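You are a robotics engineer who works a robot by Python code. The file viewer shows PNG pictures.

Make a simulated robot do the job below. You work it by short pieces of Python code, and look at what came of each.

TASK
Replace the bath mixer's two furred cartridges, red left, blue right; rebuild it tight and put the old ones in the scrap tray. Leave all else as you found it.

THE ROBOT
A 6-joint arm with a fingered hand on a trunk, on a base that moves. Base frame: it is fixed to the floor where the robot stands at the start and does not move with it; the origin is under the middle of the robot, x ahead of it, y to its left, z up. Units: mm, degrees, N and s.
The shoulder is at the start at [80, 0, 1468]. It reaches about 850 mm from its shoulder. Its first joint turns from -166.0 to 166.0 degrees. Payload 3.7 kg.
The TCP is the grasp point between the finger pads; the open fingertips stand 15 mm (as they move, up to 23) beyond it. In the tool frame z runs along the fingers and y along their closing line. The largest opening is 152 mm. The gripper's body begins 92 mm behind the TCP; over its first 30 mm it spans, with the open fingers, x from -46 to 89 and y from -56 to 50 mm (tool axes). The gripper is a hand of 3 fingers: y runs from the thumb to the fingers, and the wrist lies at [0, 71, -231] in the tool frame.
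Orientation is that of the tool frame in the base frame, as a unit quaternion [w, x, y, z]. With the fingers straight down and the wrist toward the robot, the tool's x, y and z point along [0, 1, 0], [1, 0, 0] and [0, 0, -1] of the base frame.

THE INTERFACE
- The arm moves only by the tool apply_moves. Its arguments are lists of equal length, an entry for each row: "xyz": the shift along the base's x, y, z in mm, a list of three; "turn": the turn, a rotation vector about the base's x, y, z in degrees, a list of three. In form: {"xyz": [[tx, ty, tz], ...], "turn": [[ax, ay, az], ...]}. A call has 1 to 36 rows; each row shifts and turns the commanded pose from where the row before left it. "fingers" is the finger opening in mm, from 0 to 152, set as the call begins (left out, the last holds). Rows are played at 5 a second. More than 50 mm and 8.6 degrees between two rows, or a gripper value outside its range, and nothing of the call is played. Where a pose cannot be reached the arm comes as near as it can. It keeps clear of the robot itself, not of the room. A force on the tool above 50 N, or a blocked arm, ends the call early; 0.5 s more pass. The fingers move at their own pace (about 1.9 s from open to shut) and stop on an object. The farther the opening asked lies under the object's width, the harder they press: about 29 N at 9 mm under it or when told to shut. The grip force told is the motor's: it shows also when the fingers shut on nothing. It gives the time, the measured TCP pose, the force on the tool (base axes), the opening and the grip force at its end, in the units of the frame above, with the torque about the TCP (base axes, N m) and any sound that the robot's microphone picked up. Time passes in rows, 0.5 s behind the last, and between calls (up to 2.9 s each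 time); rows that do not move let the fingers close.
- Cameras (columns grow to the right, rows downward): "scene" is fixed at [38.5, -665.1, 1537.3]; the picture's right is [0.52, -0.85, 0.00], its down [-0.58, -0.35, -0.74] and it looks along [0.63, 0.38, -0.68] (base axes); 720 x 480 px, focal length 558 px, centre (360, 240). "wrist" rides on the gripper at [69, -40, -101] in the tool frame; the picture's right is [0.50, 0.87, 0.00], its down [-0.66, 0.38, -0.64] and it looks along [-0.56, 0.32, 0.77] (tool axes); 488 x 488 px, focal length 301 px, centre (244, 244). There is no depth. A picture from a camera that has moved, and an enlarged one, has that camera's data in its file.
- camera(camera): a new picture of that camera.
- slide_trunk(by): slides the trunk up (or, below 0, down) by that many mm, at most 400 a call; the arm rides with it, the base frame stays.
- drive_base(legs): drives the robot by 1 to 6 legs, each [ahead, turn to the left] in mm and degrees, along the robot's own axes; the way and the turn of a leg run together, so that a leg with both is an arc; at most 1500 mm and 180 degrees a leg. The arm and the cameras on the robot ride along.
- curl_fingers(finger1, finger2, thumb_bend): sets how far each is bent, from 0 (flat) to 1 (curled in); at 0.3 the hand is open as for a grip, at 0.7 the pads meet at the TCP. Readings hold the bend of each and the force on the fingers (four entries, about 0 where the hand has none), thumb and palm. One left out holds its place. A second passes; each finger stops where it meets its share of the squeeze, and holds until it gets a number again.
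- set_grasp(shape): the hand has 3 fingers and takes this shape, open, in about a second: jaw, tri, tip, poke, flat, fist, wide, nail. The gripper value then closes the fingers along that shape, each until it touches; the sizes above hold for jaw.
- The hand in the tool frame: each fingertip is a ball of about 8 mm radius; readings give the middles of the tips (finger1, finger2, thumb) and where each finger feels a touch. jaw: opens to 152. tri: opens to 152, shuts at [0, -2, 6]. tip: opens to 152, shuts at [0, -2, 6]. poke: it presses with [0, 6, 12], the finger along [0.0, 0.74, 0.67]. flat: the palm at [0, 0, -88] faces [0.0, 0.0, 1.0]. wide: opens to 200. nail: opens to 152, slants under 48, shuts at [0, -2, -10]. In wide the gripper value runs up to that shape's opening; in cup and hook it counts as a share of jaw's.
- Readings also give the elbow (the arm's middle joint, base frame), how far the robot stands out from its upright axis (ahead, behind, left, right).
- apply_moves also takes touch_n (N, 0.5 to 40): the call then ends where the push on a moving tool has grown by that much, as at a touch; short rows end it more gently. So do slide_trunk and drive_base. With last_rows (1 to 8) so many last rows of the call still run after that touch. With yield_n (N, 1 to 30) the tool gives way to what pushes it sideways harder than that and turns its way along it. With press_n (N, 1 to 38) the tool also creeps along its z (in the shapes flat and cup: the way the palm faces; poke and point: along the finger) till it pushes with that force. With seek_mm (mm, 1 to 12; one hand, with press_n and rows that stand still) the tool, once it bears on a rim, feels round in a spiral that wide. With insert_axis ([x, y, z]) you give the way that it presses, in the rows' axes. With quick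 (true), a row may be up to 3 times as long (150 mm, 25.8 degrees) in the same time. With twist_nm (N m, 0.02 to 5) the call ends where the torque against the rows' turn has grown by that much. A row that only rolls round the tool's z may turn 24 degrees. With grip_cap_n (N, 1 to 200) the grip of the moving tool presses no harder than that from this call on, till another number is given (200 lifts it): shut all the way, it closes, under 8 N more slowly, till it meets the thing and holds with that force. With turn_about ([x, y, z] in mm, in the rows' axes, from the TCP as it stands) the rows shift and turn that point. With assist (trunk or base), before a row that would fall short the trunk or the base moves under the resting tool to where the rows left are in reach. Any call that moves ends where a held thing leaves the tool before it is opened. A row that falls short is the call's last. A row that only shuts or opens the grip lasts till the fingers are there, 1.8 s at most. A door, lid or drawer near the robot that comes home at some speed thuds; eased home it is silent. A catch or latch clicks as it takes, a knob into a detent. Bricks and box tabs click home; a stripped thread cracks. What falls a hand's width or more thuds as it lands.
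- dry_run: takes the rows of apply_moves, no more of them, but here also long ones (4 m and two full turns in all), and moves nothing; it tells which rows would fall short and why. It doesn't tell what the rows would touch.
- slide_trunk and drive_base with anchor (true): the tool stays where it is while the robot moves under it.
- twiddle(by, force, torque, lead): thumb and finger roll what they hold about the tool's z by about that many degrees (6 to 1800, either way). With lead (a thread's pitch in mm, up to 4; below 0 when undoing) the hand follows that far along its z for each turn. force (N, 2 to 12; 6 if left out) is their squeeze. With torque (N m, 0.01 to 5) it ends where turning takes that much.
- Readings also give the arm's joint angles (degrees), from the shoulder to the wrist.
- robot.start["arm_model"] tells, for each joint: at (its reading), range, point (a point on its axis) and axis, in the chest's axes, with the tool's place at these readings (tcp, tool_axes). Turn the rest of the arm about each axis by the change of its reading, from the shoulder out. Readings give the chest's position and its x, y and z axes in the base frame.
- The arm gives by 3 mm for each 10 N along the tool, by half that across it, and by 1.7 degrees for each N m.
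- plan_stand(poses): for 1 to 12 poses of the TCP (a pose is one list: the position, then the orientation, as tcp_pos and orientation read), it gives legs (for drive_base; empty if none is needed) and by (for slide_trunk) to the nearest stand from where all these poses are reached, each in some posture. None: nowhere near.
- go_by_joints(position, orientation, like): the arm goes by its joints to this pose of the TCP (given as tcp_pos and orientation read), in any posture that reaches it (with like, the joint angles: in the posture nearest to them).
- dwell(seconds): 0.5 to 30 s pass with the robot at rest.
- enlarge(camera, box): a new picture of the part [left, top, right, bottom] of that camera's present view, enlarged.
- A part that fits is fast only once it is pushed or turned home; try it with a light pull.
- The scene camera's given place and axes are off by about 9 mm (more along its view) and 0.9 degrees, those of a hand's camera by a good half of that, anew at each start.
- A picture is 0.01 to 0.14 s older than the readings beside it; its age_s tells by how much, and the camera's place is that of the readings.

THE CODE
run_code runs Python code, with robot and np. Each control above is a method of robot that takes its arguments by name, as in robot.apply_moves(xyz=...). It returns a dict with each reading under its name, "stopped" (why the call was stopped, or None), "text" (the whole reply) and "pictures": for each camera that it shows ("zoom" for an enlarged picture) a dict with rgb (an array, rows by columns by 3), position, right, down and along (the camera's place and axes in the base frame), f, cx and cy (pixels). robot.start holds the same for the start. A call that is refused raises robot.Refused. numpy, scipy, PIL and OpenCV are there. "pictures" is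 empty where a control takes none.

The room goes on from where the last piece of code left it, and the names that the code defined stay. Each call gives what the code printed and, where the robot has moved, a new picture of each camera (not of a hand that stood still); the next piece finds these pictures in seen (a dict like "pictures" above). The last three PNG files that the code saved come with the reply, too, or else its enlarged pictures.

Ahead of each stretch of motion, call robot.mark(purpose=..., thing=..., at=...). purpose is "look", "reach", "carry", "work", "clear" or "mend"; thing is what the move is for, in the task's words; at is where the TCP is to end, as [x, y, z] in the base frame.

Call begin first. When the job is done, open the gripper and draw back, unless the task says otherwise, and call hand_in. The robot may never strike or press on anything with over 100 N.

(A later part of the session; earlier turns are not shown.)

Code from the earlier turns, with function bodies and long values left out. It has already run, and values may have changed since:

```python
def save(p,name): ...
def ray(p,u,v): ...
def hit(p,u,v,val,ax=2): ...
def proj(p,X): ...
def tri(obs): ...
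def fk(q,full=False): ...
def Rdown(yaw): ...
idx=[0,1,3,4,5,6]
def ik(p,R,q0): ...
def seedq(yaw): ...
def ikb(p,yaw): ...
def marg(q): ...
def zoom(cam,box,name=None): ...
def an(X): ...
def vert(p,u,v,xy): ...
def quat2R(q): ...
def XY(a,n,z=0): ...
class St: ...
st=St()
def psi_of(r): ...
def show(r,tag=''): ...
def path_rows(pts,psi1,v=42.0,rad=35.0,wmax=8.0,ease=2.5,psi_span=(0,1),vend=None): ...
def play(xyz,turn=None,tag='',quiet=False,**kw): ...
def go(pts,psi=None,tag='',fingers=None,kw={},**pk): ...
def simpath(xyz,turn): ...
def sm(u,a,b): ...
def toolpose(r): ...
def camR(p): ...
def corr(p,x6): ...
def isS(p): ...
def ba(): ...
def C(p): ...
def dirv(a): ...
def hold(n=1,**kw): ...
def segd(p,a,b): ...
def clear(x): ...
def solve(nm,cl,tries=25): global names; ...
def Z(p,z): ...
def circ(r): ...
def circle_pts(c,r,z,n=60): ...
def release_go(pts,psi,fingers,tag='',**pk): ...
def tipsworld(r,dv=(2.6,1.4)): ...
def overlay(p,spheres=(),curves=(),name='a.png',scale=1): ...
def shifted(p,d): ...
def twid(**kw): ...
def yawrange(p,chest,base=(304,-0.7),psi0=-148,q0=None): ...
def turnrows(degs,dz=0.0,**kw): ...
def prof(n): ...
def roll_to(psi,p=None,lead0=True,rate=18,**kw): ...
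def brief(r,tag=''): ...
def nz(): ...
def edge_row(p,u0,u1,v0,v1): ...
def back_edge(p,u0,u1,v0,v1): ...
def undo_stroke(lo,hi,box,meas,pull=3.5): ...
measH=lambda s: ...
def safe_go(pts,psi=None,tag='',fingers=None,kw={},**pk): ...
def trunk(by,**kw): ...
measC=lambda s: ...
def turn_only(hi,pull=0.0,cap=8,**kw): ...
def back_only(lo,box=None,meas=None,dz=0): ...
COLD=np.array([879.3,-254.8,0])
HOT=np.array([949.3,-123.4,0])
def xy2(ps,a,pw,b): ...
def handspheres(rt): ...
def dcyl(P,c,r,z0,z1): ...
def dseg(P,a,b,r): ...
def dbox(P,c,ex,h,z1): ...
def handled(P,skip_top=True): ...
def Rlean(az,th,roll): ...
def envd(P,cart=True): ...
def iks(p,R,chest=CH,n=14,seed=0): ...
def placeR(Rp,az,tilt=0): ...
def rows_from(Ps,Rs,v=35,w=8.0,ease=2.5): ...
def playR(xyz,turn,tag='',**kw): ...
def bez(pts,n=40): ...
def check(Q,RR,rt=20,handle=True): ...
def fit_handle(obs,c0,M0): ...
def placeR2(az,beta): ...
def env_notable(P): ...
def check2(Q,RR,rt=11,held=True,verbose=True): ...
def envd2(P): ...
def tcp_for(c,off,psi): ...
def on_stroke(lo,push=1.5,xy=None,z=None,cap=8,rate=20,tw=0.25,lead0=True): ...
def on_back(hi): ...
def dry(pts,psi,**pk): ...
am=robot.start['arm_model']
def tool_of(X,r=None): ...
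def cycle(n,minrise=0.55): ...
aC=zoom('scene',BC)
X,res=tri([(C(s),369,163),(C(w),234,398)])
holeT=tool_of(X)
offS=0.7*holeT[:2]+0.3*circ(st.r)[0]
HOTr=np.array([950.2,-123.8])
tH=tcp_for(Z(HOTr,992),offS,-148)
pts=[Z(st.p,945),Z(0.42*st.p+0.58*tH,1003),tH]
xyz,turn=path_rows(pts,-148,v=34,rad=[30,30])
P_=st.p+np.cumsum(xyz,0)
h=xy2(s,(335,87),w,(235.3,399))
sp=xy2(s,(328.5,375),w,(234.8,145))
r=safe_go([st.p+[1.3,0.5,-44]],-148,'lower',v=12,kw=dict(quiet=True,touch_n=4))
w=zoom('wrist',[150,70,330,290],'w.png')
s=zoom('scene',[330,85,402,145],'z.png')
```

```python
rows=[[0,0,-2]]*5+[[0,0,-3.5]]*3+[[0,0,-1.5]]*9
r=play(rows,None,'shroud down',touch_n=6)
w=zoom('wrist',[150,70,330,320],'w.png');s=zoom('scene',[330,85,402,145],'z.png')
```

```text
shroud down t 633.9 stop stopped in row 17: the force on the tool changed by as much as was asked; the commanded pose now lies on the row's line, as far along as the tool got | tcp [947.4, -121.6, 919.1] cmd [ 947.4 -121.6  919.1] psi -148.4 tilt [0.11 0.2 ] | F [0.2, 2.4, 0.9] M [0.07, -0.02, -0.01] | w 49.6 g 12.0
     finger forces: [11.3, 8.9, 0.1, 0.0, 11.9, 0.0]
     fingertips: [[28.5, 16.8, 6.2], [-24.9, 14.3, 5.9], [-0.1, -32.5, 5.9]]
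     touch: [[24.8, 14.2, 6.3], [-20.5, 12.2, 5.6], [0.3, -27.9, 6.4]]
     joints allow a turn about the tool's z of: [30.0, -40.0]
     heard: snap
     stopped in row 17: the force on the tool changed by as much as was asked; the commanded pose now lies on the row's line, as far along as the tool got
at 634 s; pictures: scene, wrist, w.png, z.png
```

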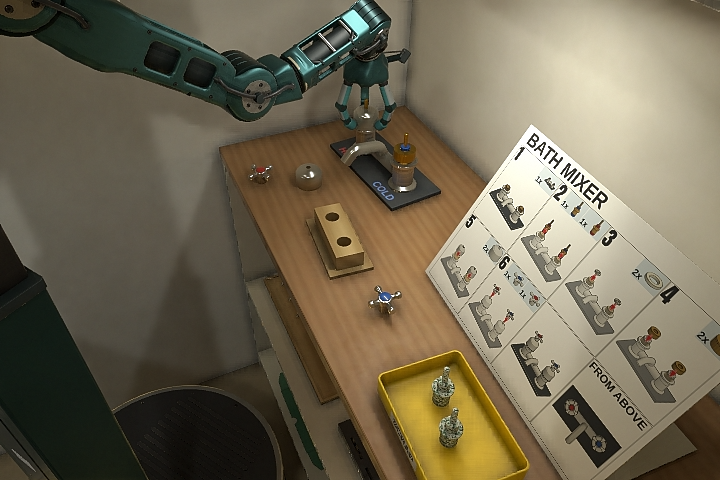

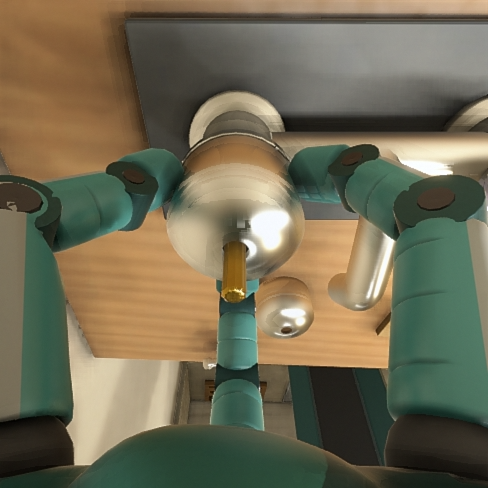

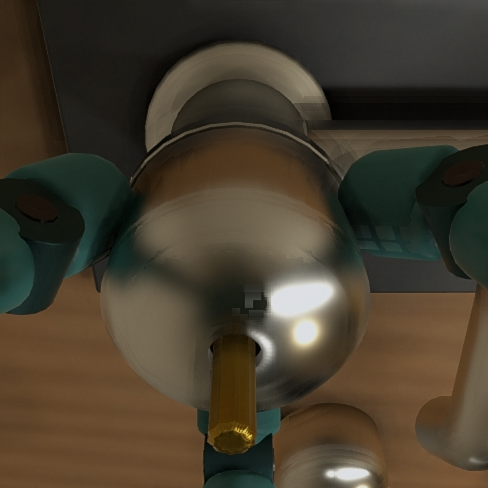

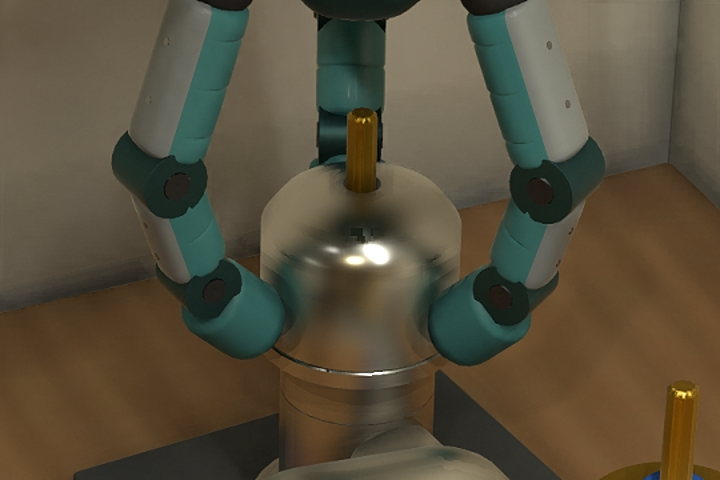

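```python
robot.mark(purpose='work',thing='hot shroud',at=[947.4,-121.6,920])
r=play([[0,0,0.4]]*8,None,'light pull',touch_n=2.5)
s2=zoom('scene',[330,85,402,145],'z.png')
```

```text
light pull t 635.8 stop stopped in row 7: the force on the tool changed by as much as was asked; the commanded pose now lies on the row's line, as far along as the tool got | tcp [947.4, -121.5, 919.2] cmd [ 947.4 -121.5  919.2] psi -148.4 tilt [0.11 0.2 ] | F [-1.1, 0.8, -0.6] M [0.05, -0.03, 0.01] | w 49.6 g 12.1
     finger forces: [11.9, 8.5, 0.1, 0.0, 12.1, 0.0]
     fingertips: [[28.5, 16.8, 6.2], [-24.9, 14.3, 5.9], [0.2, -32.6, 4.6]]
     touch: [[24.7, 13.0, 6.6], [-19.6, 11.8, 5.6], [1.5, -27.9, 4.7]]
     joints allow a turn about the tool's z of: [30.0, -40.0]
     stopped in row 7: the force on the tool changed by as much as was asked; the commanded pose now lies on the row's line, as far along as the tool got
at 636 s; pictures: scene, wrist, z.png
```

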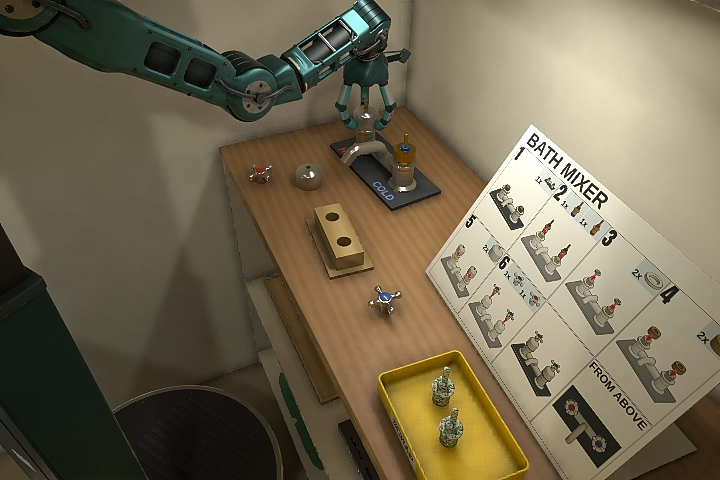

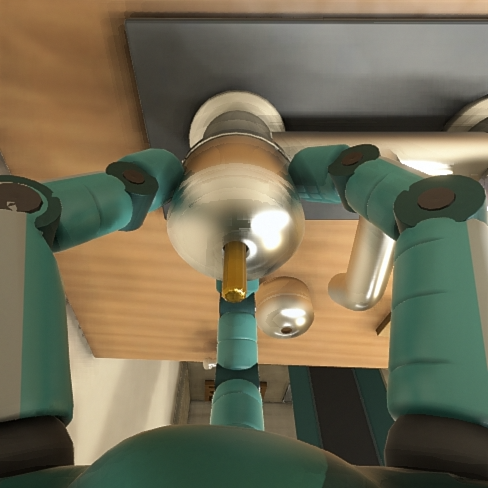

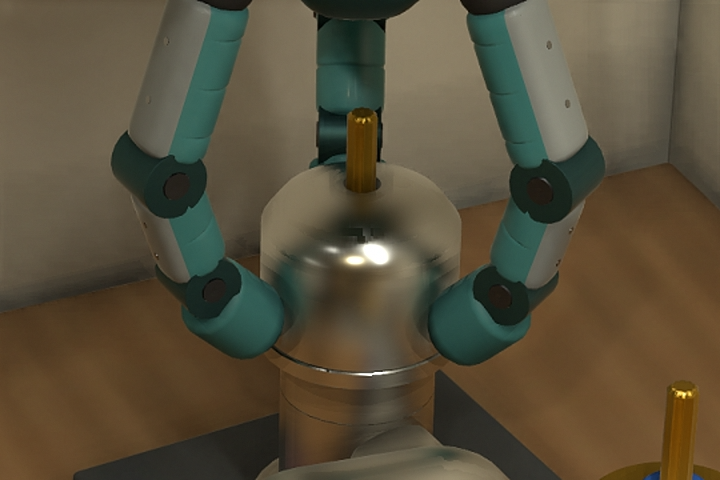

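```python
robot.mark(purpose='clear',thing='hot shroud',at=[947.4,-121.6,985])
r=hold(3,fingers=72,quiet=True);brief(r,'release')
SC=np.array([791.3,-84.5])
robot.mark(purpose='reach',thing='cold shroud',at=[791.3,-84.5,847])
pts=[Z(st.p,995),Z(SC,975),Z(SC,893)]
xyz,turn=path_rows(pts,-148,v=40,rad=[22,35]);P_=st.p+np.cumsum(xyz,0);print(np.c_[P_.round(),np.linalg.norm(P_[:,:2]-HOT[:2],axis=1).round()])
r=safe_go(pts,-148,'to cold shroud',v=40,rad=[22,35])
s=zoom('scene',[265,145,355,205],'z.png')
```

```text
release t 637.5 tcp [947.0, -123.1, 919.8] psi -148.4 F [0.0, -0.3, -0.2] Mz 0.02 w 71.4 g 0.0 c [-0.2 -0.2] []
[[ 947. -122.  930.    3.]
 [ 947. -122.  959.    3.]
 [ 936. -119.  988.   14.]
 [ 902. -111.  989.   49.]
 [ 868. -103.  985.   84.]
 [ 834.  -95.  979.  119.]
 [ 803.  -87.  964.  151.]
 [ 791.  -84.  933.  163.]
 [ 791.  -84.  904.  163.]
 [ 791.  -84.  893.  163.]]
to cold shroud t 640.0 stop None | tcp [791.5, -85.8, 892.3] cmd [791.3 -84.5 893. ] psi -148.1 tilt [-0.14  0.21] | F [-0.9, 0.7, 0.2] M [0.02, 0.04, 0.02] | w 71.4 g 0.1
     finger forces: [0.0, 0.0, 0.0, 0.1, 0.0, 0.0]
     fingertips: [[37.9, 21.1, 5.7], [-37.8, 21.8, 5.7], [-0.3, -43.8, 5.6]]
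     joints allow a turn about the tool's z of: [30.0, -40.0]
at 640 s; pictures: scene, wrist, z.png
```

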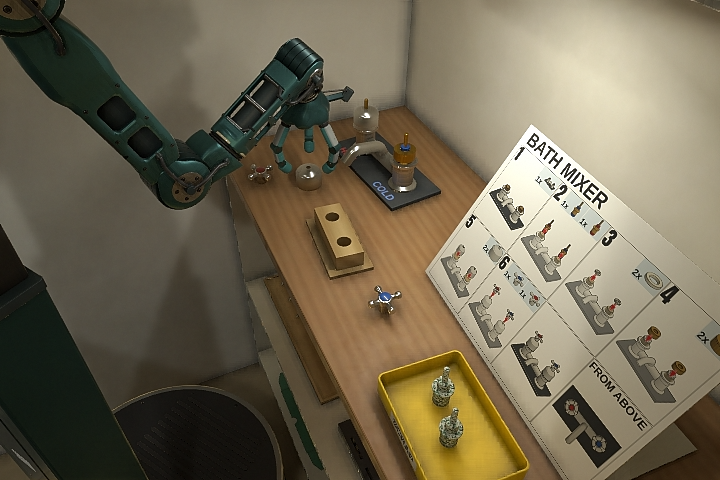

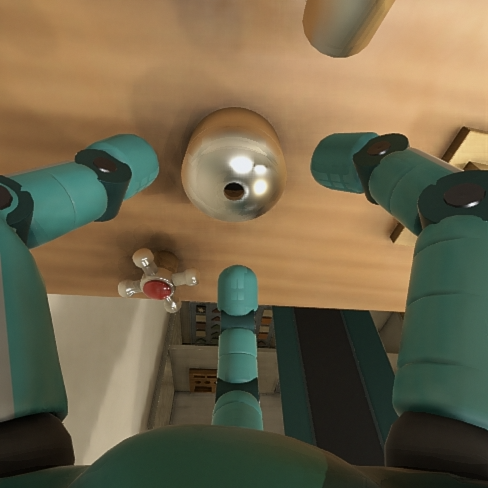

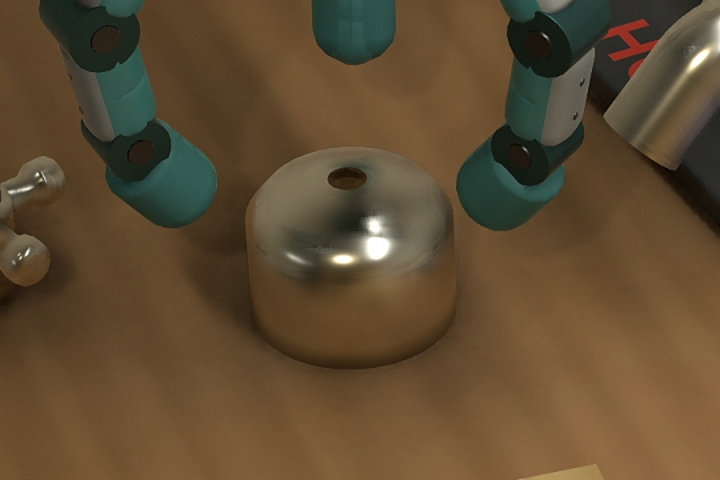

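```python
w=seen['wrist']
X,res=tri([(C(s),347,178.5),(C(w),234.3,191)]);print('sC top',X,res)
d=X[:2]-np.array(st.r['tcp_pos'][:2]);print(d)
assert np.linalg.norm(d)<6
r=safe_go([Z(st.p[:2]+0.8*d,847.0)],-148,'down',v=16,kw=dict(quiet=True));brief(r)
r=hold(5,fingers=0,grip_cap_n=12,quiet=True);brief(r,'grip');print(r['fingertips'],r['finger forces'])
w=zoom('wrist',[160,120,320,280],'w.png');s=zoom('scene',[279,155,339,195],'z.png')
```

```text
sC top [791.43 -83.65 867.  ] [array([1.2, 0.6]), array([-0.5,  0.6])]
[-0.07  2.15]
 t 641.3 tcp [790.3, -85.4, 846.5] psi -148.0 F [-0.7, 0.7, 0.1] Mz -0.01 w 71.4 g 0.0 c [-0.2 -0.2] []
grip t 643.7 tcp [790.5, -85.4, 846.7] psi -148.0 F [0.6, 0.0, 0.6] Mz 0.03 w 47.5 g 11.9 c [ 0.6 -0.5] []
[[27.7, 15.6, 5.5], [-26.5, 15.7, 5.4], [0.2, -32.0, 5.4]] [10.1, 10.5, 0.1, 0.0, 10.1, 0.0]
at 644 s; pictures: scene, wrist, w.png, z.png
```

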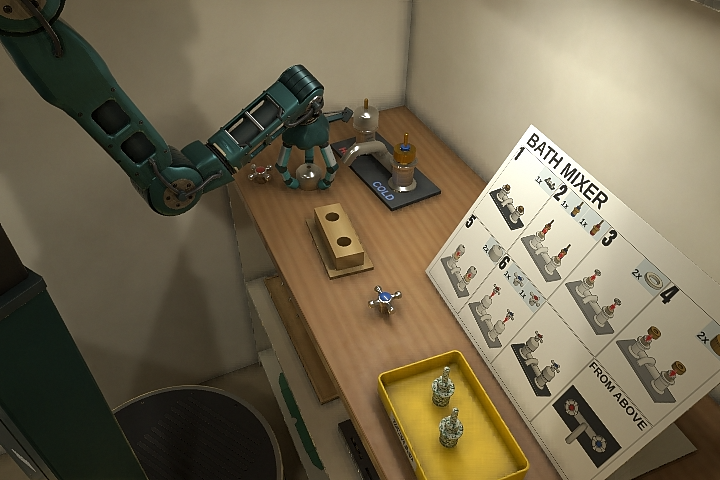

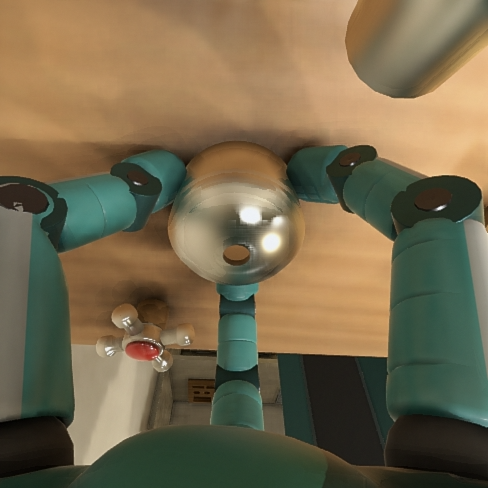

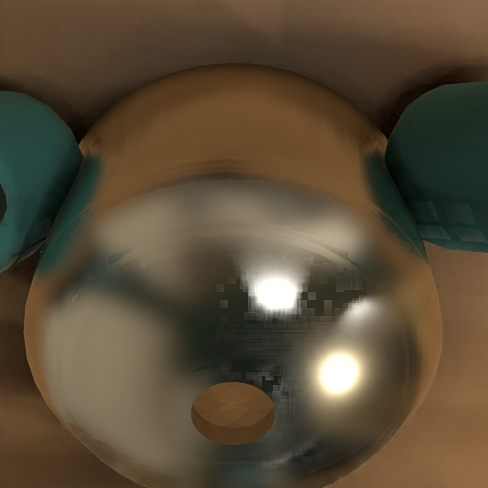

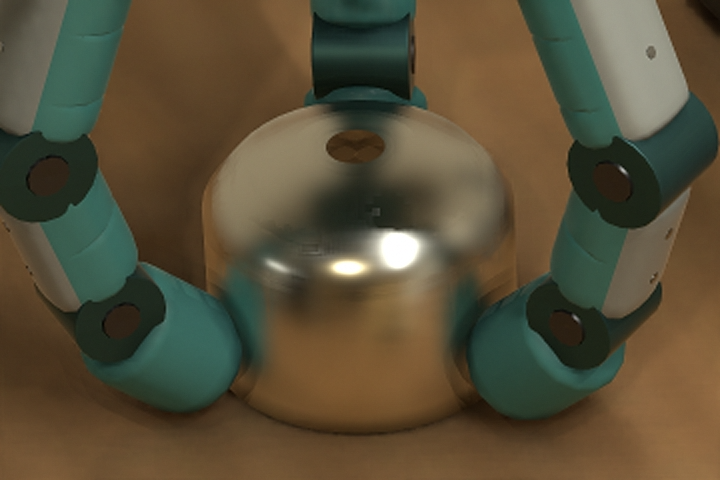

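```python
X,res=tri([(C(s),355,146.5),(C(w),233,413)]);holeT=tool_of(X);print(X,res,holeT)
offS=0.7*holeT[:2]+0.3*circ(st.r)[0]
COLDr=np.array([880.0,-254.6])
tC=tcp_for(Z(COLDr,949),offS,-148);print(offS,tC)
pts=[Z(st.p,965),Z(0.4*st.p+0.6*tC,1008),Z(tC,1004),tC]
xyz,turn=path_rows(pts,-148,v=32,rad=[35,25,12])
P_=st.p+np.cumsum(xyz,0);print(np.c_[P_.round(),np.linalg.norm(P_[:,:2]-COLD[:2],axis=1).round()])
```

```text
[791.62 -84.   867.22] [array([1.7, 1.3]), array([-1.9,  2.2])] [ -0.68  -1.69 -20.52]
[-0.31 -1.33] [ 879.04 -255.56  949.  ]
[[ 791.  -83.  857.  193.]
 [ 791.  -83.  883.  193.]
 [ 791.  -83.  914.  193.]
 [ 793.  -86.  946.  190.]
 [ 802. -104.  969.  169.]
 [ 815. -129.  984.  141.]
 [ 828. -156.  995.  111.]
 [ 842. -183. 1004.   81.]
 [ 856. -211. 1006.   49.]
 [ 871. -239. 1005.   18.]
 [ 879. -256.  985.    1.]
 [ 879. -256.  959.    1.]
 [ 879. -256.  949.    1.]]
at 644 s; pictures: none, as the robot has not moved
```

```python
robot.mark(purpose='carry',thing='cold shroud',at=[float(tC[0]),float(tC[1]),919])
r=safe_go(pts,-148,'carry shroud',v=32,rad=[35,25,12])
w=zoom('wrist',[150,70,330,290],'w.png');s=zoom('scene',[368,118,440,178],'z.png')
```

```text
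carry shroud t 646.7 stop None | tcp [879.0, -257.5, 950.5] cmd [ 879.04 -255.56  949.  ] psi -148.0 tilt [-0.14  0.21] | F [-0.2, -0.5, -0.9] M [-0.01, -0.01, 0.03] | w 47.2 g 12.2
     finger forces: [10.1, 10.2, 0.0, 0.1, 10.1, 0.0]
     fingertips: [[27.7, 15.6, 5.5], [-26.5, 15.7, 5.4], [0.2, -32.0, 5.4]]
     touch: [[23.4, 13.9, 6.1], [-22.6, 12.2, 6.6], [0.5, -26.0, 5.9]]
     joints allow a turn about the tool's z of: [50.0, -50.0]
at 647 s; pictures: scene, wrist, w.png, z.png
```

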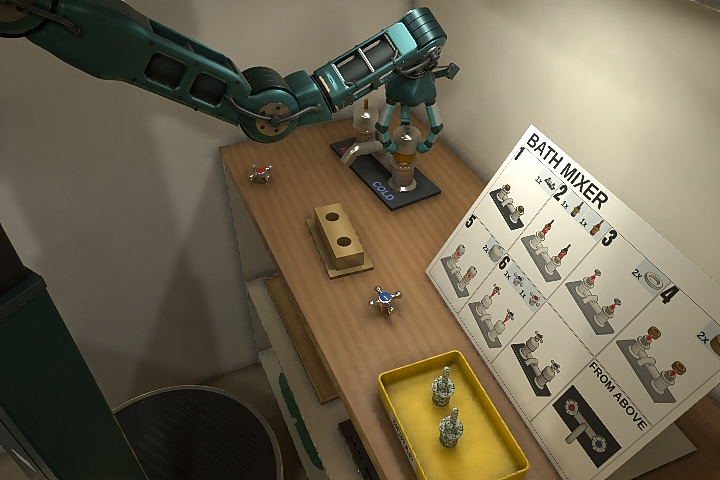

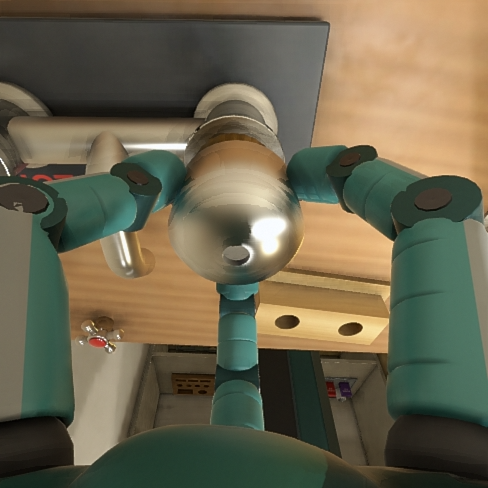

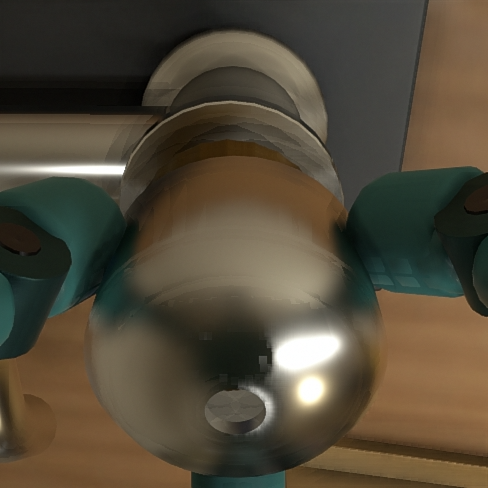

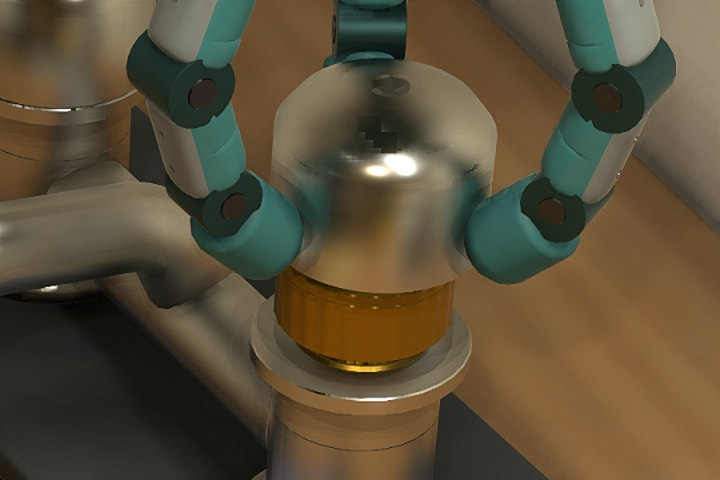

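```python
h=xy2(s,(390,84),w,(235,411));sp=xy2(aC,(388,78),w,(232.5,195));fl=xy2(s,(361,345),w,(232.5,195));print(h,sp,fl,sp-h,fl-h)
print(tri([(C(s),390,84),(C(w),235,411)]))
```

```text
[ 880.4  -256.85] [ 880.12 -254.9 ] [ 880.39 -255.06] [-0.28  1.95] [-0.01  1.79]
(array([ 880.34, -256.84,  971.66]), [array([-0.1, -0.1]), array([ 0.2, -0.2])])
at 647 s; pictures: none, as the robot has not moved
```

```python
rows=[[-0.1,1.0,-1],[-0.1,0.7,-1.5]]+[[0,0,-2]]*4+[[0,0,-3.5]]*3+[[0,0,-1.5]]*10
r=play(rows,None,'shroud down',touch_n=6)
w=zoom('wrist',[150,70,330,320],'w.png');s=zoom('scene',[368,118,440,178],'z.png')
```

```text
shroud down t 651.1 stop stopped in row 19: the force on the tool changed by as much as was asked; the commanded pose now lies on the row's line, as far along as the tool got | tcp [877.7, -254.3, 919.3] cmd [ 877.7 -254.3  919.3] psi -148.0 tilt [-0.14  0.21] | F [-1.0, 1.2, 0.6] M [0.02, 0.0, 0.0] | w 47.3 g 11.8
     finger forces: [10.4, 11.1, 0.1, 0.0, 11.3, 0.1]
     fingertips: [[27.7, 15.6, 5.5], [-26.5, 15.7, 5.4], [0.0, -31.2, 5.7]]
     touch: [[23.0, 13.7, 5.8], [-21.9, 12.3, 6.5], [1.6, -26.4, 6.4]]
     joints allow a turn about the tool's z of: [50.0, -40.0]
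     heard: snap
     stopped in row 19: the force on the tool changed by as much as was asked; the commanded pose now lies on the row's line, as far along as the tool got
at 651 s; pictures: scene, wrist, w.png, z.png
```

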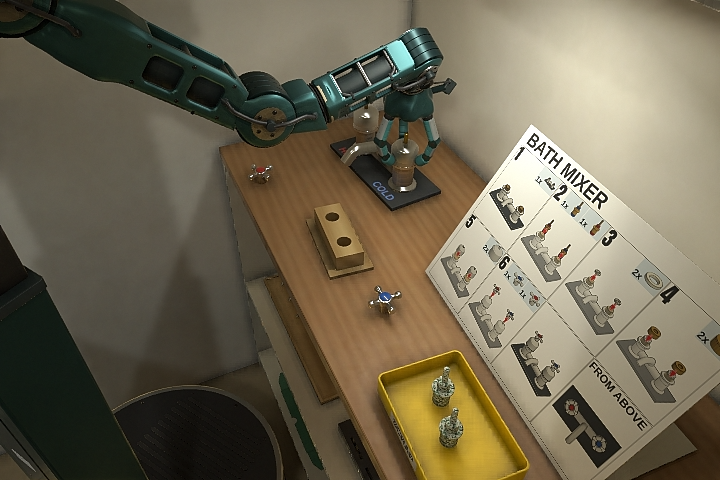

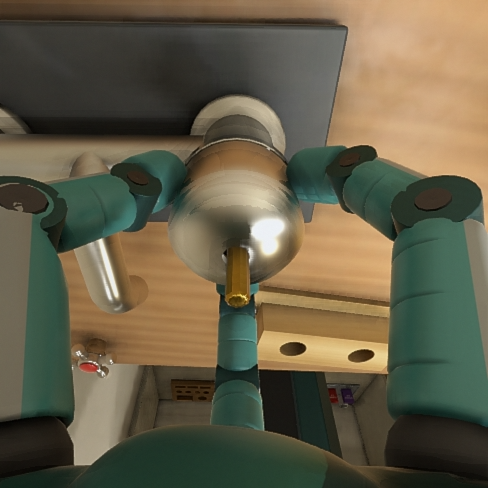

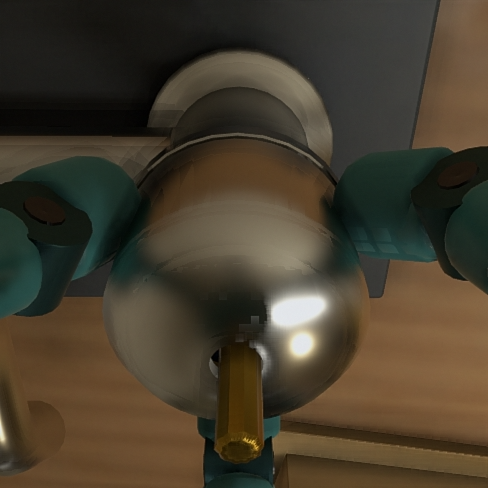

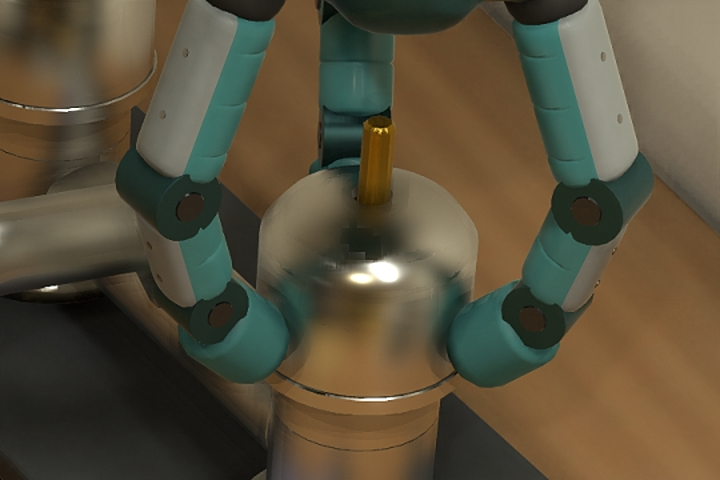

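```python
robot.mark(purpose='work',thing='cold shroud',at=[877.7,-254.3,920])
r=play([[0,0,0.4]]*8,None,'light pull',touch_n=2.5)
sR=zoom('scene',[236,156,287,190],'r.png');sB=zoom('scene',[358,282,412,318],'b.png')
```

```text
light pull t 653.0 stop stopped in row 7: the force on the tool changed by as much as was asked; the commanded pose now lies on the row's line, as far along as the tool got | tcp [877.6, -254.2, 919.3] cmd [ 877.6 -254.2  919.3] psi -148.0 tilt [-0.14  0.21] | F [-0.8, 0.4, -2.0] M [0.04, -0.03, 0.0] | w 47.5 g 11.9
     finger forces: [10.4, 11.0, 0.1, 0.1, 11.0, 0.1]
     fingertips: [[27.7, 15.6, 5.5], [-26.5, 15.7, 5.4], [0.0, -31.2, 5.7]]
     touch: [[23.2, 14.1, 5.9], [-21.9, 12.1, 6.2], [1.3, -26.3, 5.5]]
     joints allow a turn about the tool's z of: [50.0, -40.0]
     stopped in row 7: the force on the tool changed by as much as was asked; the commanded pose now lies on the row's line, as far along as the tool got
at 653 s; pictures: scene, wrist, r.png, b.png
```

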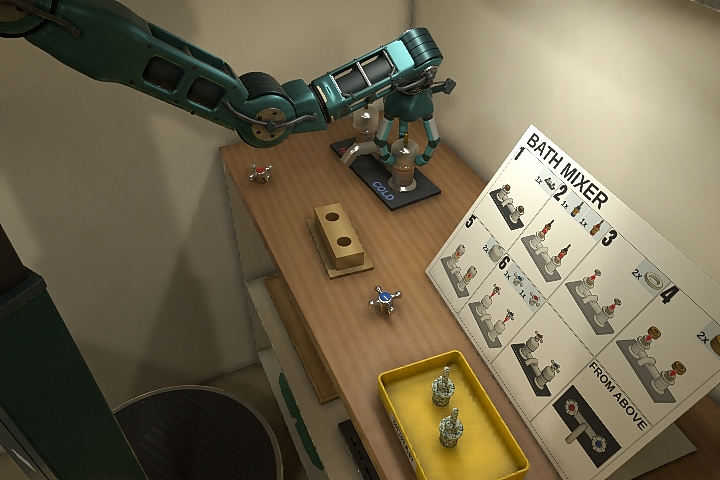

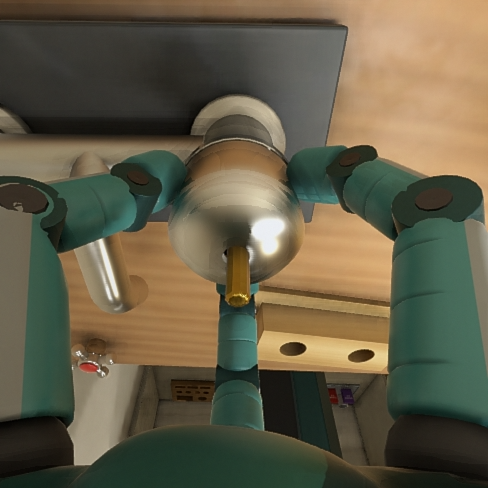

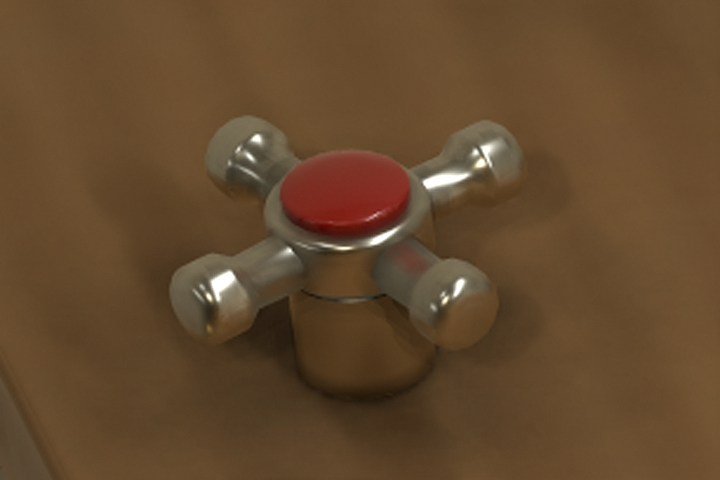

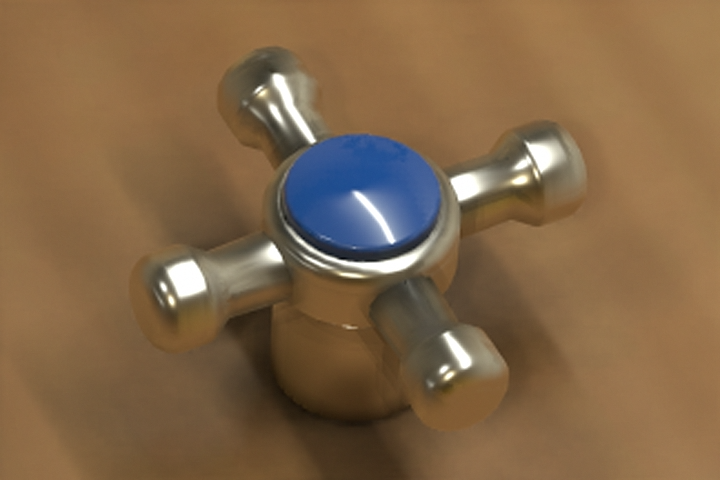

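```python
def cross(p,uv,z):
    K=np.array([hit(C(p),u,v,z) for u,v in uv]);c=K.mean(0)
    az=np.degrees(np.arctan2(K[:,1]-c[1],K[:,0]-c[0]));a=np.degrees(np.angle(np.exp(4j*np.radians(az)).sum()))/4
    return c,a,az.round(1),np.linalg.norm(K-c,axis=1).round(1)
print('red',cross(sR,[(247,157),(484,163),(454,303),(213,299)],850.3),hit(C(sR),345,188,856.8))
print('blue',cross(sB,[(268,97),(541,173),(454,377),(177,298)],851),hit(C(sB),362,190,857.5))
for i,(tag,r) in list(enumerate(st.log))[0:20]:
    print(i,tag,r['t'],r['tcp_pos'],'psi %.0f'%psi_of(r),'F',r['wrist_force'],'w',r['gripper_width'],'g',r['grip_force'],r['fingertips'],[l for l in r['text'].split('\n') if l.startswith(('heard','stopped'))])
```

```text
red (array([741.97,   2.92, 850.3 ]), np.float64(-13.46532344857198), array([  76.4,  -13.8, -103.4,  166.8]), array([25. , 24.6, 24.7, 24.7])) [742.99   3.77 856.8 ]
blue (array([ 580.07, -387.63,  851.  ]), np.float64(-32.95705531593981), array([  57.5,  -33.4, -122.8,  146.9]), array([24.7, 24.8, 24.6, 24.6])) [ 581.3  -386.85  857.5 ]
0 lift 5.9 [541.4, -254.7, 1075.1] psi -149 F [-0.4, 0.1, -0.5] w 79.6 g 0.1 [[42.0, 24.4, 5.9], [-42.9, 23.5, 5.5], [0.0, -47.9, 6.5]] []
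1 to handle 10.9 [876.0, -251.9, 970.8] psi -148 F [0.9, -0.4, 0.3] w 79.6 g 0.0 [[42.0, 24.4, 5.9], [-42.9, 23.5, 5.5], [0.0, -47.9, 6.5]] []
2 close handle 12.2 [879.7, -255.9, 969.2] psi -148 F [4.2, -2.2, 1.1] w 37.2 g 11.1 [[13.4, 7.7, -0.3], [-13.4, 7.0, -0.1], [0.2, -15.0, 0.2]] []
3 carry handle 13.5 [864.5, -240.1, 997.8] psi -148 F [0.5, 0.4, 1.2] w 40.0 g 0.0 [[23.9, 13.9, 6.4], [-24.0, 13.6, 5.8], [-0.2, -27.6, 5.5]] ['stopped in row 4: the held thing left the tool; the commanded pose is now the measured one']
4 to shroud 15.4 [881.2, -255.1, 920.2] psi -148 F [-0.2, 0.4, 0.3] w 75.4 g 0.0 [[39.8, 23.6, 6.0], [-39.8, 23.1, 5.7], [0.8, -45.5, 5.5]] []
5 grip shroud 17.1 [881.2, -255.3, 919.8] psi -148 F [-0.6, 0.6, 0.5] w 48.8 g 11.9 [[28.6, 16.1, 6.2], [-28.1, 15.7, 6.1], [0.0, -31.4, 6.0]] []
6 light pull 18.2 [879.3, -255.5, 930.3] psi -148 F [-0.7, -0.3, 0.3] w 48.8 g 12.4 [[28.6, 16.1, 6.2], [-28.1, 15.7, 6.1], [0.0, -31.4, 6.0]] ['heard: pop']
7 carry shroud 21.5 [790.3, -84.0, 861.4] psi -148 F [-0.9, 0.2, -0.9] w 48.0 g 11.7 [[28.1, 16.3, 6.0], [-28.1, 15.7, 6.1], [-0.4, -29.8, 4.7]] []
8 touch down 23.0 [793.2, -83.3, 849.2] psi -148 F [-0.1, 0.0, 1.1] w 47.9 g 11.7 [[28.1, 16.3, 6.0], [-28.1, 15.7, 6.1], [-0.4, -29.8, 4.7]] []
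9 release 24.3 [793.0, -82.7, 847.7] psi -148 F [-0.3, -0.3, 0.4] w 71.8 g 0.1 [[37.8, 21.9, 6.0], [-37.9, 22.5, 5.7], [-0.6, -43.5, 6.5]] []
10 to hot handle 27.1 [937.5, -124.6, 978.6] psi -163 F [0.3, -0.4, -1.0] w 71.8 g 0.1 [[37.8, 21.9, 6.0], [-37.9, 22.5, 5.7], [-0.6, -43.5, 6.5]] []
11 settle 27.9 [940.5, -128.8, 974.4] psi -163 F [1.0, 0.6, -0.2] w 71.8 g 0.0 [[37.8, 21.9, 6.0], [-37.9, 22.5, 5.7], [-0.6, -43.5, 6.5]] []
12 grip handle 29.7 [940.3, -128.9, 974.3] psi -163 F [-0.4, 0.0, 0.2] w 42.1 g 6.9 [[22.7, 13.7, 5.7], [-25.1, 14.9, 5.6], [0.8, -29.1, 6.1]] []
13 pull 31.2 [938.8, -127.8, 986.4] psi -163 F [-1.5, 0.0, -0.7] w 42.3 g 9.9 [[23.0, 13.3, 5.0], [-24.3, 13.4, 5.6], [0.8, -29.1, 6.1]] []
14 carry handle 34.5 [733.3, -5.6, 866.0] psi -148 F [0.0, -0.1, -1.1] w 42.4 g 9.9 [[23.0, 13.3, 5.0], [-24.4, 13.7, 5.1], [0.8, -29.1, 6.1]] []
15 touch down 36.3 [734.3, -5.2, 859.6] psi -148 F [1.1, -0.4, 0.3] w 42.3 g 9.9 [[23.0, 13.3, 5.0], [-24.4, 13.7, 5.1], [0.8, -29.1, 6.1]] ["stopped in row 7: the force on the tool changed by as much as was asked; the commanded pose now lies on the row's line, as far along as the tool got"]
16 release 37.7 [734.2, -5.3, 859.5] psi -148 F [-0.6, -0.4, -0.4] w 75.4 g 0.0 [[38.9, 22.7, 6.2], [-39.4, 22.3, 6.3], [-0.3, -45.7, 5.9]] []
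17 to hot shroud 41.0 [950.2, -125.2, 918.9] psi -148 F [-0.4, -0.3, 0.5] w 75.6 g 0.0 [[39.9, 23.2, 6.3], [-39.4, 22.3, 6.3], [-0.3, -45.7, 5.9]] []
18 grip shroud 42.7 [950.2, -125.2, 918.6] psi -148 F [-0.6, 0.2, 0.2] w 49.3 g 12.1 [[27.3, 15.5, 6.0], [-27.4, 16.0, 6.5], [-0.2, -33.1, 6.1]] []
19 light pull 43.8 [949.6, -124.2, 929.7] psi -148 F [1.4, -0.5, 0.2] w 49.2 g 12.0 [[27.3, 15.5, 6.0], [-27.4, 16.0, 6.5], [-0.2, -33.1, 6.1]] ['heard: pop']
at 653 s; pictures: none, as the robot has not moved
```

```python
def chk(poses,cz):
    q=np.array(st.r['joint angles'],float);Cc=np.array([304.3,-0.5,cz]);out=[]
    for (p0,a0),(p1,a1) in zip(poses[:-1],poses[1:]):
        m=99;E=0
        for t in np.linspace(0,1,8):
            q,e=ik((1-t)*np.array(p0)+t*np.array(p1)-Cc,Rdown((1-t)*a0+t*a1),q);m=min(m,marg(q));E=max(E,e)
        out.append((round(m),round(E,1),q[idx].round().tolist()))
    return out
R0=[733.4,-2.7];B0=[569.5,-389.6];HT=[939,-127];CT=[868.5,-258]
poses=[(st.p,-148),(Z(st.p,995),-148),(Z(R0,960),-148.5),(Z(R0,859),-148.5),(Z(R0,960),-148.5),(Z(HT,1015),-163),(Z(HT,972),-163),(Z(HT,1010),-163),(Z(B0,940),-168),(Z(B0,859),-168),(Z(B0,940),-168),(Z(CT,1015),-163),(Z(CT,972),-163),(Z(CT,1040),-163),([700,-250,1050],-163)]
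for cz in (1327,1384):
    print(cz)
    for o in chk(poses,cz): print('  ',o)
```

```text
1327
Traceback (most recent call last):
  File "code160", line 6, in chk
    q,e=ik((1-t)*np.array(p0)+t*np.array(p1)-Cc,Rdown((1-t)*a0+t*a1),q);m=min(m,marg(q));E=max(E,e)
        ~~^^^^^^^^^^^^^^^^^^^^^^^^^^^^^^^^^^^^^^^^^^^^^^^^^^^^^^^^^^^^^
  File "code6", line 27, in ik
    s=least_squares(f,x0,bounds=(rng[idx,0],rng[idx,1]),max_nfev=60)
  File "code6", line 24, in f
    q=np.zeros(7);q[idx]=x;pp,RR=fk(q)
                                 ~~^^^
  File "code6", line 17, in fk
    return R@T0+t,R@R0
                  ~^~~
ValueError: matmul: Input operand 1 has a mismatch in its core dimension 0, with gufunc signature (n?,k),(k,m?)->(n?,m?) (size 2 is different from 3)
at 653 s; pictures: none, as the robot has not moved
```

```python
R0=np.array(am['tool_axes'],float).T
print(fk(np.array(am['at'])),am['tcp'])
q=np.array(st.r['joint angles']);pp,RR=fk(q);print(pp+np.array(st.r['chest position']),st.r['tcp_pos'],RR.round(2),Rdown(st.psi).round(2))
RED0=[733.4,-2.7];BLU0=[569.5,-389.6]
poses=[(st.p,-148),(Z(st.p,995),-148),(Z(RED0,960),-148.5),(Z(RED0,859),-148.5),(Z(RED0,960),-148.5),(Z(HT,1015),-163),(Z(HT,972),-163),(Z(HT,1010),-163),(Z(BLU0,940),-168),(Z(BLU0,859),-168),(Z(BLU0,940),-168),(Z(CT,1015),-163),(Z(CT,972),-163),(Z(CT,1040),-163),([700,-250,1050],-163)]
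for cz in (1327,1384):
    print(cz)
    for o in chk(poses,cz): print('  ',o)
```

```text
(array([ 324.6,  -50.4, -670.1]), array([[ 0.,  1.,  0.],
       [ 1., -0.,  0.],
       [ 0.,  0., -1.]])) [324.6, -50.4, -670.1]
[ 878.69 -255.88  920.51] [877.6, -254.2, 919.3] [[ 0.53 -0.85 -0.  ]
 [-0.85 -0.53  0.  ]
 [-0.   -0.   -1.  ]] [[ 0.53 -0.85  0.  ]
 [-0.85 -0.53  0.  ]
 [ 0.    0.   -1.  ]]
1327
   (16, np.float64(0.0), [34.0, 48.0, 72.0, 36.0, -99.0, 127.0])
   (6, np.float64(0.0), [8.0, 12.0, 131.0, 25.0, -109.0, 157.0])
   (6, np.float64(0.0), [8.0, 2.0, 118.0, 24.0, -88.0, 147.0])
   (6, np.float64(0.0), [8.0, 12.0, 131.0, 25.0, -109.0, 157.0])
   (6, np.float64(0.0), [17.0, 47.0, 78.0, 21.0, -91.0, 153.0])
   (19, np.float64(0.0), [17.0, 44.0, 75.0, 21.0, -84.0, 151.0])
   (19, np.float64(0.0), [17.0, 47.0, 78.0, 21.0, -90.0, 153.0])
   (0, np.float64(0.5), [74.0, 28.0, 99.0, 45.0, -115.0, 118.0])
   (0, np.float64(0.5), [74.0, 23.0, 89.0, 41.0, -104.0, 107.0])
   (0, np.float64(0.5), [74.0, 28.0, 99.0, 45.0, -115.0, 118.0])
   (0, np.float64(0.5), [34.0, 46.0, 81.0, 30.0, -98.0, 141.0])
   (17, np.float64(0.0), [34.0, 43.0, 78.0, 30.0, -92.0, 138.0])
   (14, np.float64(0.0), [34.0, 49.0, 82.0, 30.0, -101.0, 143.0])
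   (0, np.float64(33.3), [50.0, 29.0, 121.0, 46.0, -115.0, 149.0])
1384
   (24, np.float64(0.0), [34.0, 45.0, 66.0, 36.0, -91.0, 121.0])
   (16, np.float64(0.0), [8.0, 6.0, 125.0, 24.0, -97.0, 151.0])
   (18, np.float64(0.0), [8.0, -1.0, 109.0, 25.0, -76.0, 142.0])
   (18, np.float64(0.0), [8.0, 6.0, 125.0, 24.0, -97.0, 151.0])
   (18, np.float64(0.0), [17.0, 43.0, 73.0, 21.0, -82.0, 150.0])
   (22, np.float64(0.0), [17.0, 41.0, 68.0, 22.0, -75.0, 147.0])
   (22, np.float64(0.0), [17.0, 43.0, 73.0, 21.0, -82.0, 150.0])
   (8, np.float64(0.0), [74.0, 24.0, 92.0, 42.0, -107.0, 110.0])
   (8, np.float64(0.0), [74.0, 21.0, 79.0, 40.0, -95.0, 100.0])
   (8, np.float64(0.0), [74.0, 24.0, 92.0, 42.0, -107.0, 110.0])
   (8, np.float64(0.0), [34.0, 42.0, 76.0, 30.0, -90.0, 137.0])
   (25, np.float64(0.0), [34.0, 39.0, 71.0, 30.0, -84.0, 133.0])
   (21, np.float64(0.0), [34.0, 44.0, 79.0, 30.0, -94.0, 139.0])
   (0, np.float64(5.1), [48.0, 25.0, 117.0, 40.0, -115.0, 142.0])
at 653 s; pictures: none, as the robot has not moved
```

```python
robot.mark(purpose='clear',thing='cold shroud',at=[877.6,-254.2,988])
r=hold(3,fingers=72,quiet=True);brief(r,'release')
r=trunk(68)
robot.mark(purpose='reach',thing='red handle',at=[733.4,-2.7,859])
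pts=[Z(0.35*st.p[:2]+0.65*np.array(RED0),975),Z(RED0,935),Z(RED0,888)]
r=safe_go(pts,-148.5,'to red handle',v=42,rad=[40,22])
s=zoom('scene',[226,146,301,196],'z.png');w=zoom('wrist',[150,100,330,280],'w.png')
```

```text
release t 654.8 tcp [877.6, -254.3, 919.6] psi -148.0 F [-0.3, 0.1, 0.0] Mz 0.04 w 71.5 g 0.1 c [ 0.2 -0.3] []
trunk t 656.2 stop None | tcp [878.4, -254.9, 985.9] cmd [ 877.6 -254.2  987.3] psi -148.0 tilt [-0.14  0.21] | F [-0.1, -0.6, 0.6] M [0.04, 0.01, -0.02] | w 71.5 g 0.0
     finger forces: [0.0, 0.1, 0.0, 0.0, 0.1, 0.0]
     fingertips: [[38.7, 21.7, 6.4], [-38.5, 21.3, 7.3], [0.0, -44.7, 5.5]]
   chest [304.0, -0.3, 1395.7] [34.0, 44.4, 0.0, 62.1, 36.1, -88.2, 118.9]
to red handle t 658.6 stop None | tcp [735.8, -2.5, 887.3] cmd [733.4  -2.7 888. ] psi -148.6 tilt [0.27 0.24] | F [0.1, -1.0, 0.0] M [0.01, 0.03, 0.0] | w 71.5 g 0.2
     finger forces: [0.0, 0.0, 0.1, 0.1, 0.0, 0.0]
     fingertips: [[38.7, 21.7, 6.4], [-38.5, 21.3, 7.3], [0.0, -44.7, 5.5]]
     joints allow a turn about the tool's z of: [20.0, -60.0]
at 659 s; pictures: scene, wrist, z.png, w.png
```

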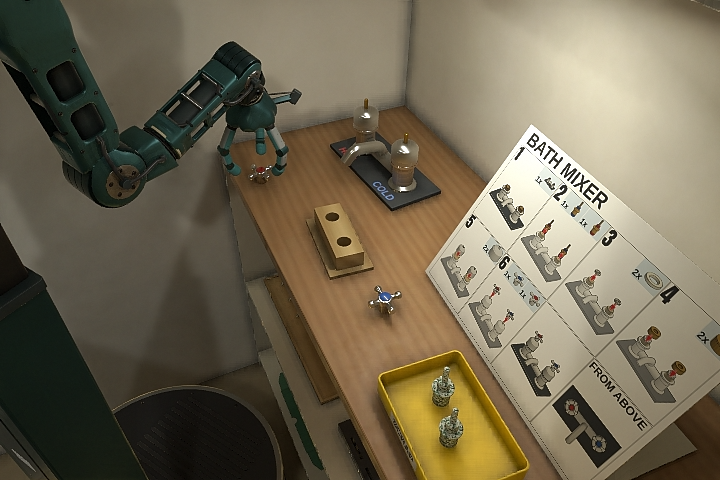

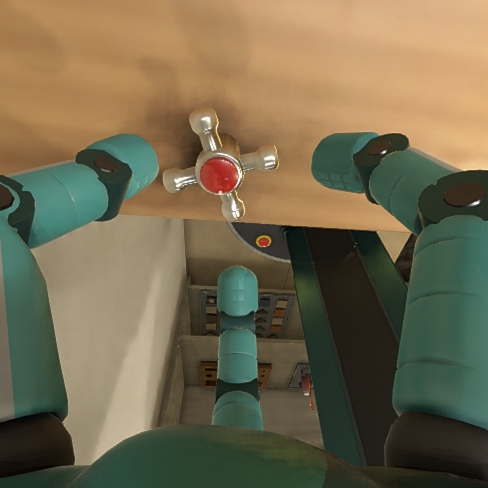

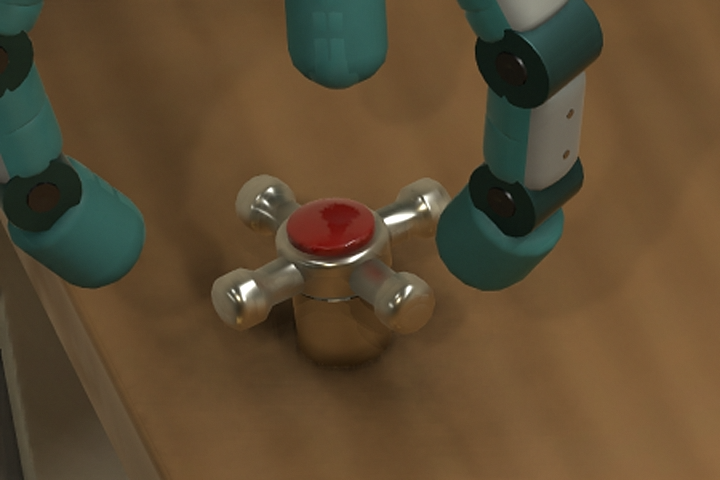

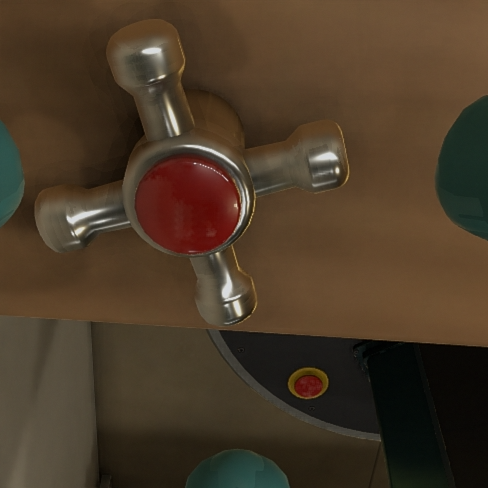

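```python
K=[tri([(C(s),*a),(C(w),*b)]) for a,b in [((264,202),(66,219)),((426,206),(146,55)),((405,302),(316,156)),((241,299),(226,296)),((331,225),(187,206))]]
for X,res in K: print(X,tool_of(X),res)
cK=np.mean([k[0] for k in K[:4]],0);print('centre',cK,tool_of(cK))
```

```text
[749.14  28.35 849.21] [-19.32 -27.23  38.28] [array([0.3, 0.2]), array([-0.2,  0.4])]
[767.5   -1.85 849.05] [ 16.02 -27.15  38.4 ] [array([0.5, 0.2]), array([-0.4,  0.7])]
[737.83 -19.51 848.76] [15.62  7.37 38.48] [array([-0.9, -0.3]), array([ 0.6, -0.9])]
[719.26   9.9  849.1 ] [-19.16   7.88  38.17] [array([-0.5, -0.3]), array([ 0.3, -0.5])]
[743.42   4.16 856.11] [-1.67 -9.79 31.26] [array([-0.2, -0.1]), array([ 0.2, -0.2])]
centre [743.43   4.22 849.03] [-1.71 -9.78 38.33]
at 659 s; pictures: none, as the robot has not moved
```

```python
d=Rdown(st.psi)@np.array([-1.4,1.6,0])
r=safe_go([Z(st.p+d,858.8)],-148.5,'down',v=12,kw=dict(quiet=True));brief(r)
s=zoom('scene',[226,146,301,196],'z.png');w=zoom('wrist',[150,100,330,280],'w.png')
```

```text
t 659.8 tcp [731.0, -2.5, 859.1] psi -148.4 F [0.6, 0.8, 0.3] Mz -0.02 w 71.5 g 0.0 c [ 0.2 -0.3] []
at 660 s; pictures: scene, wrist, z.png, w.png
```

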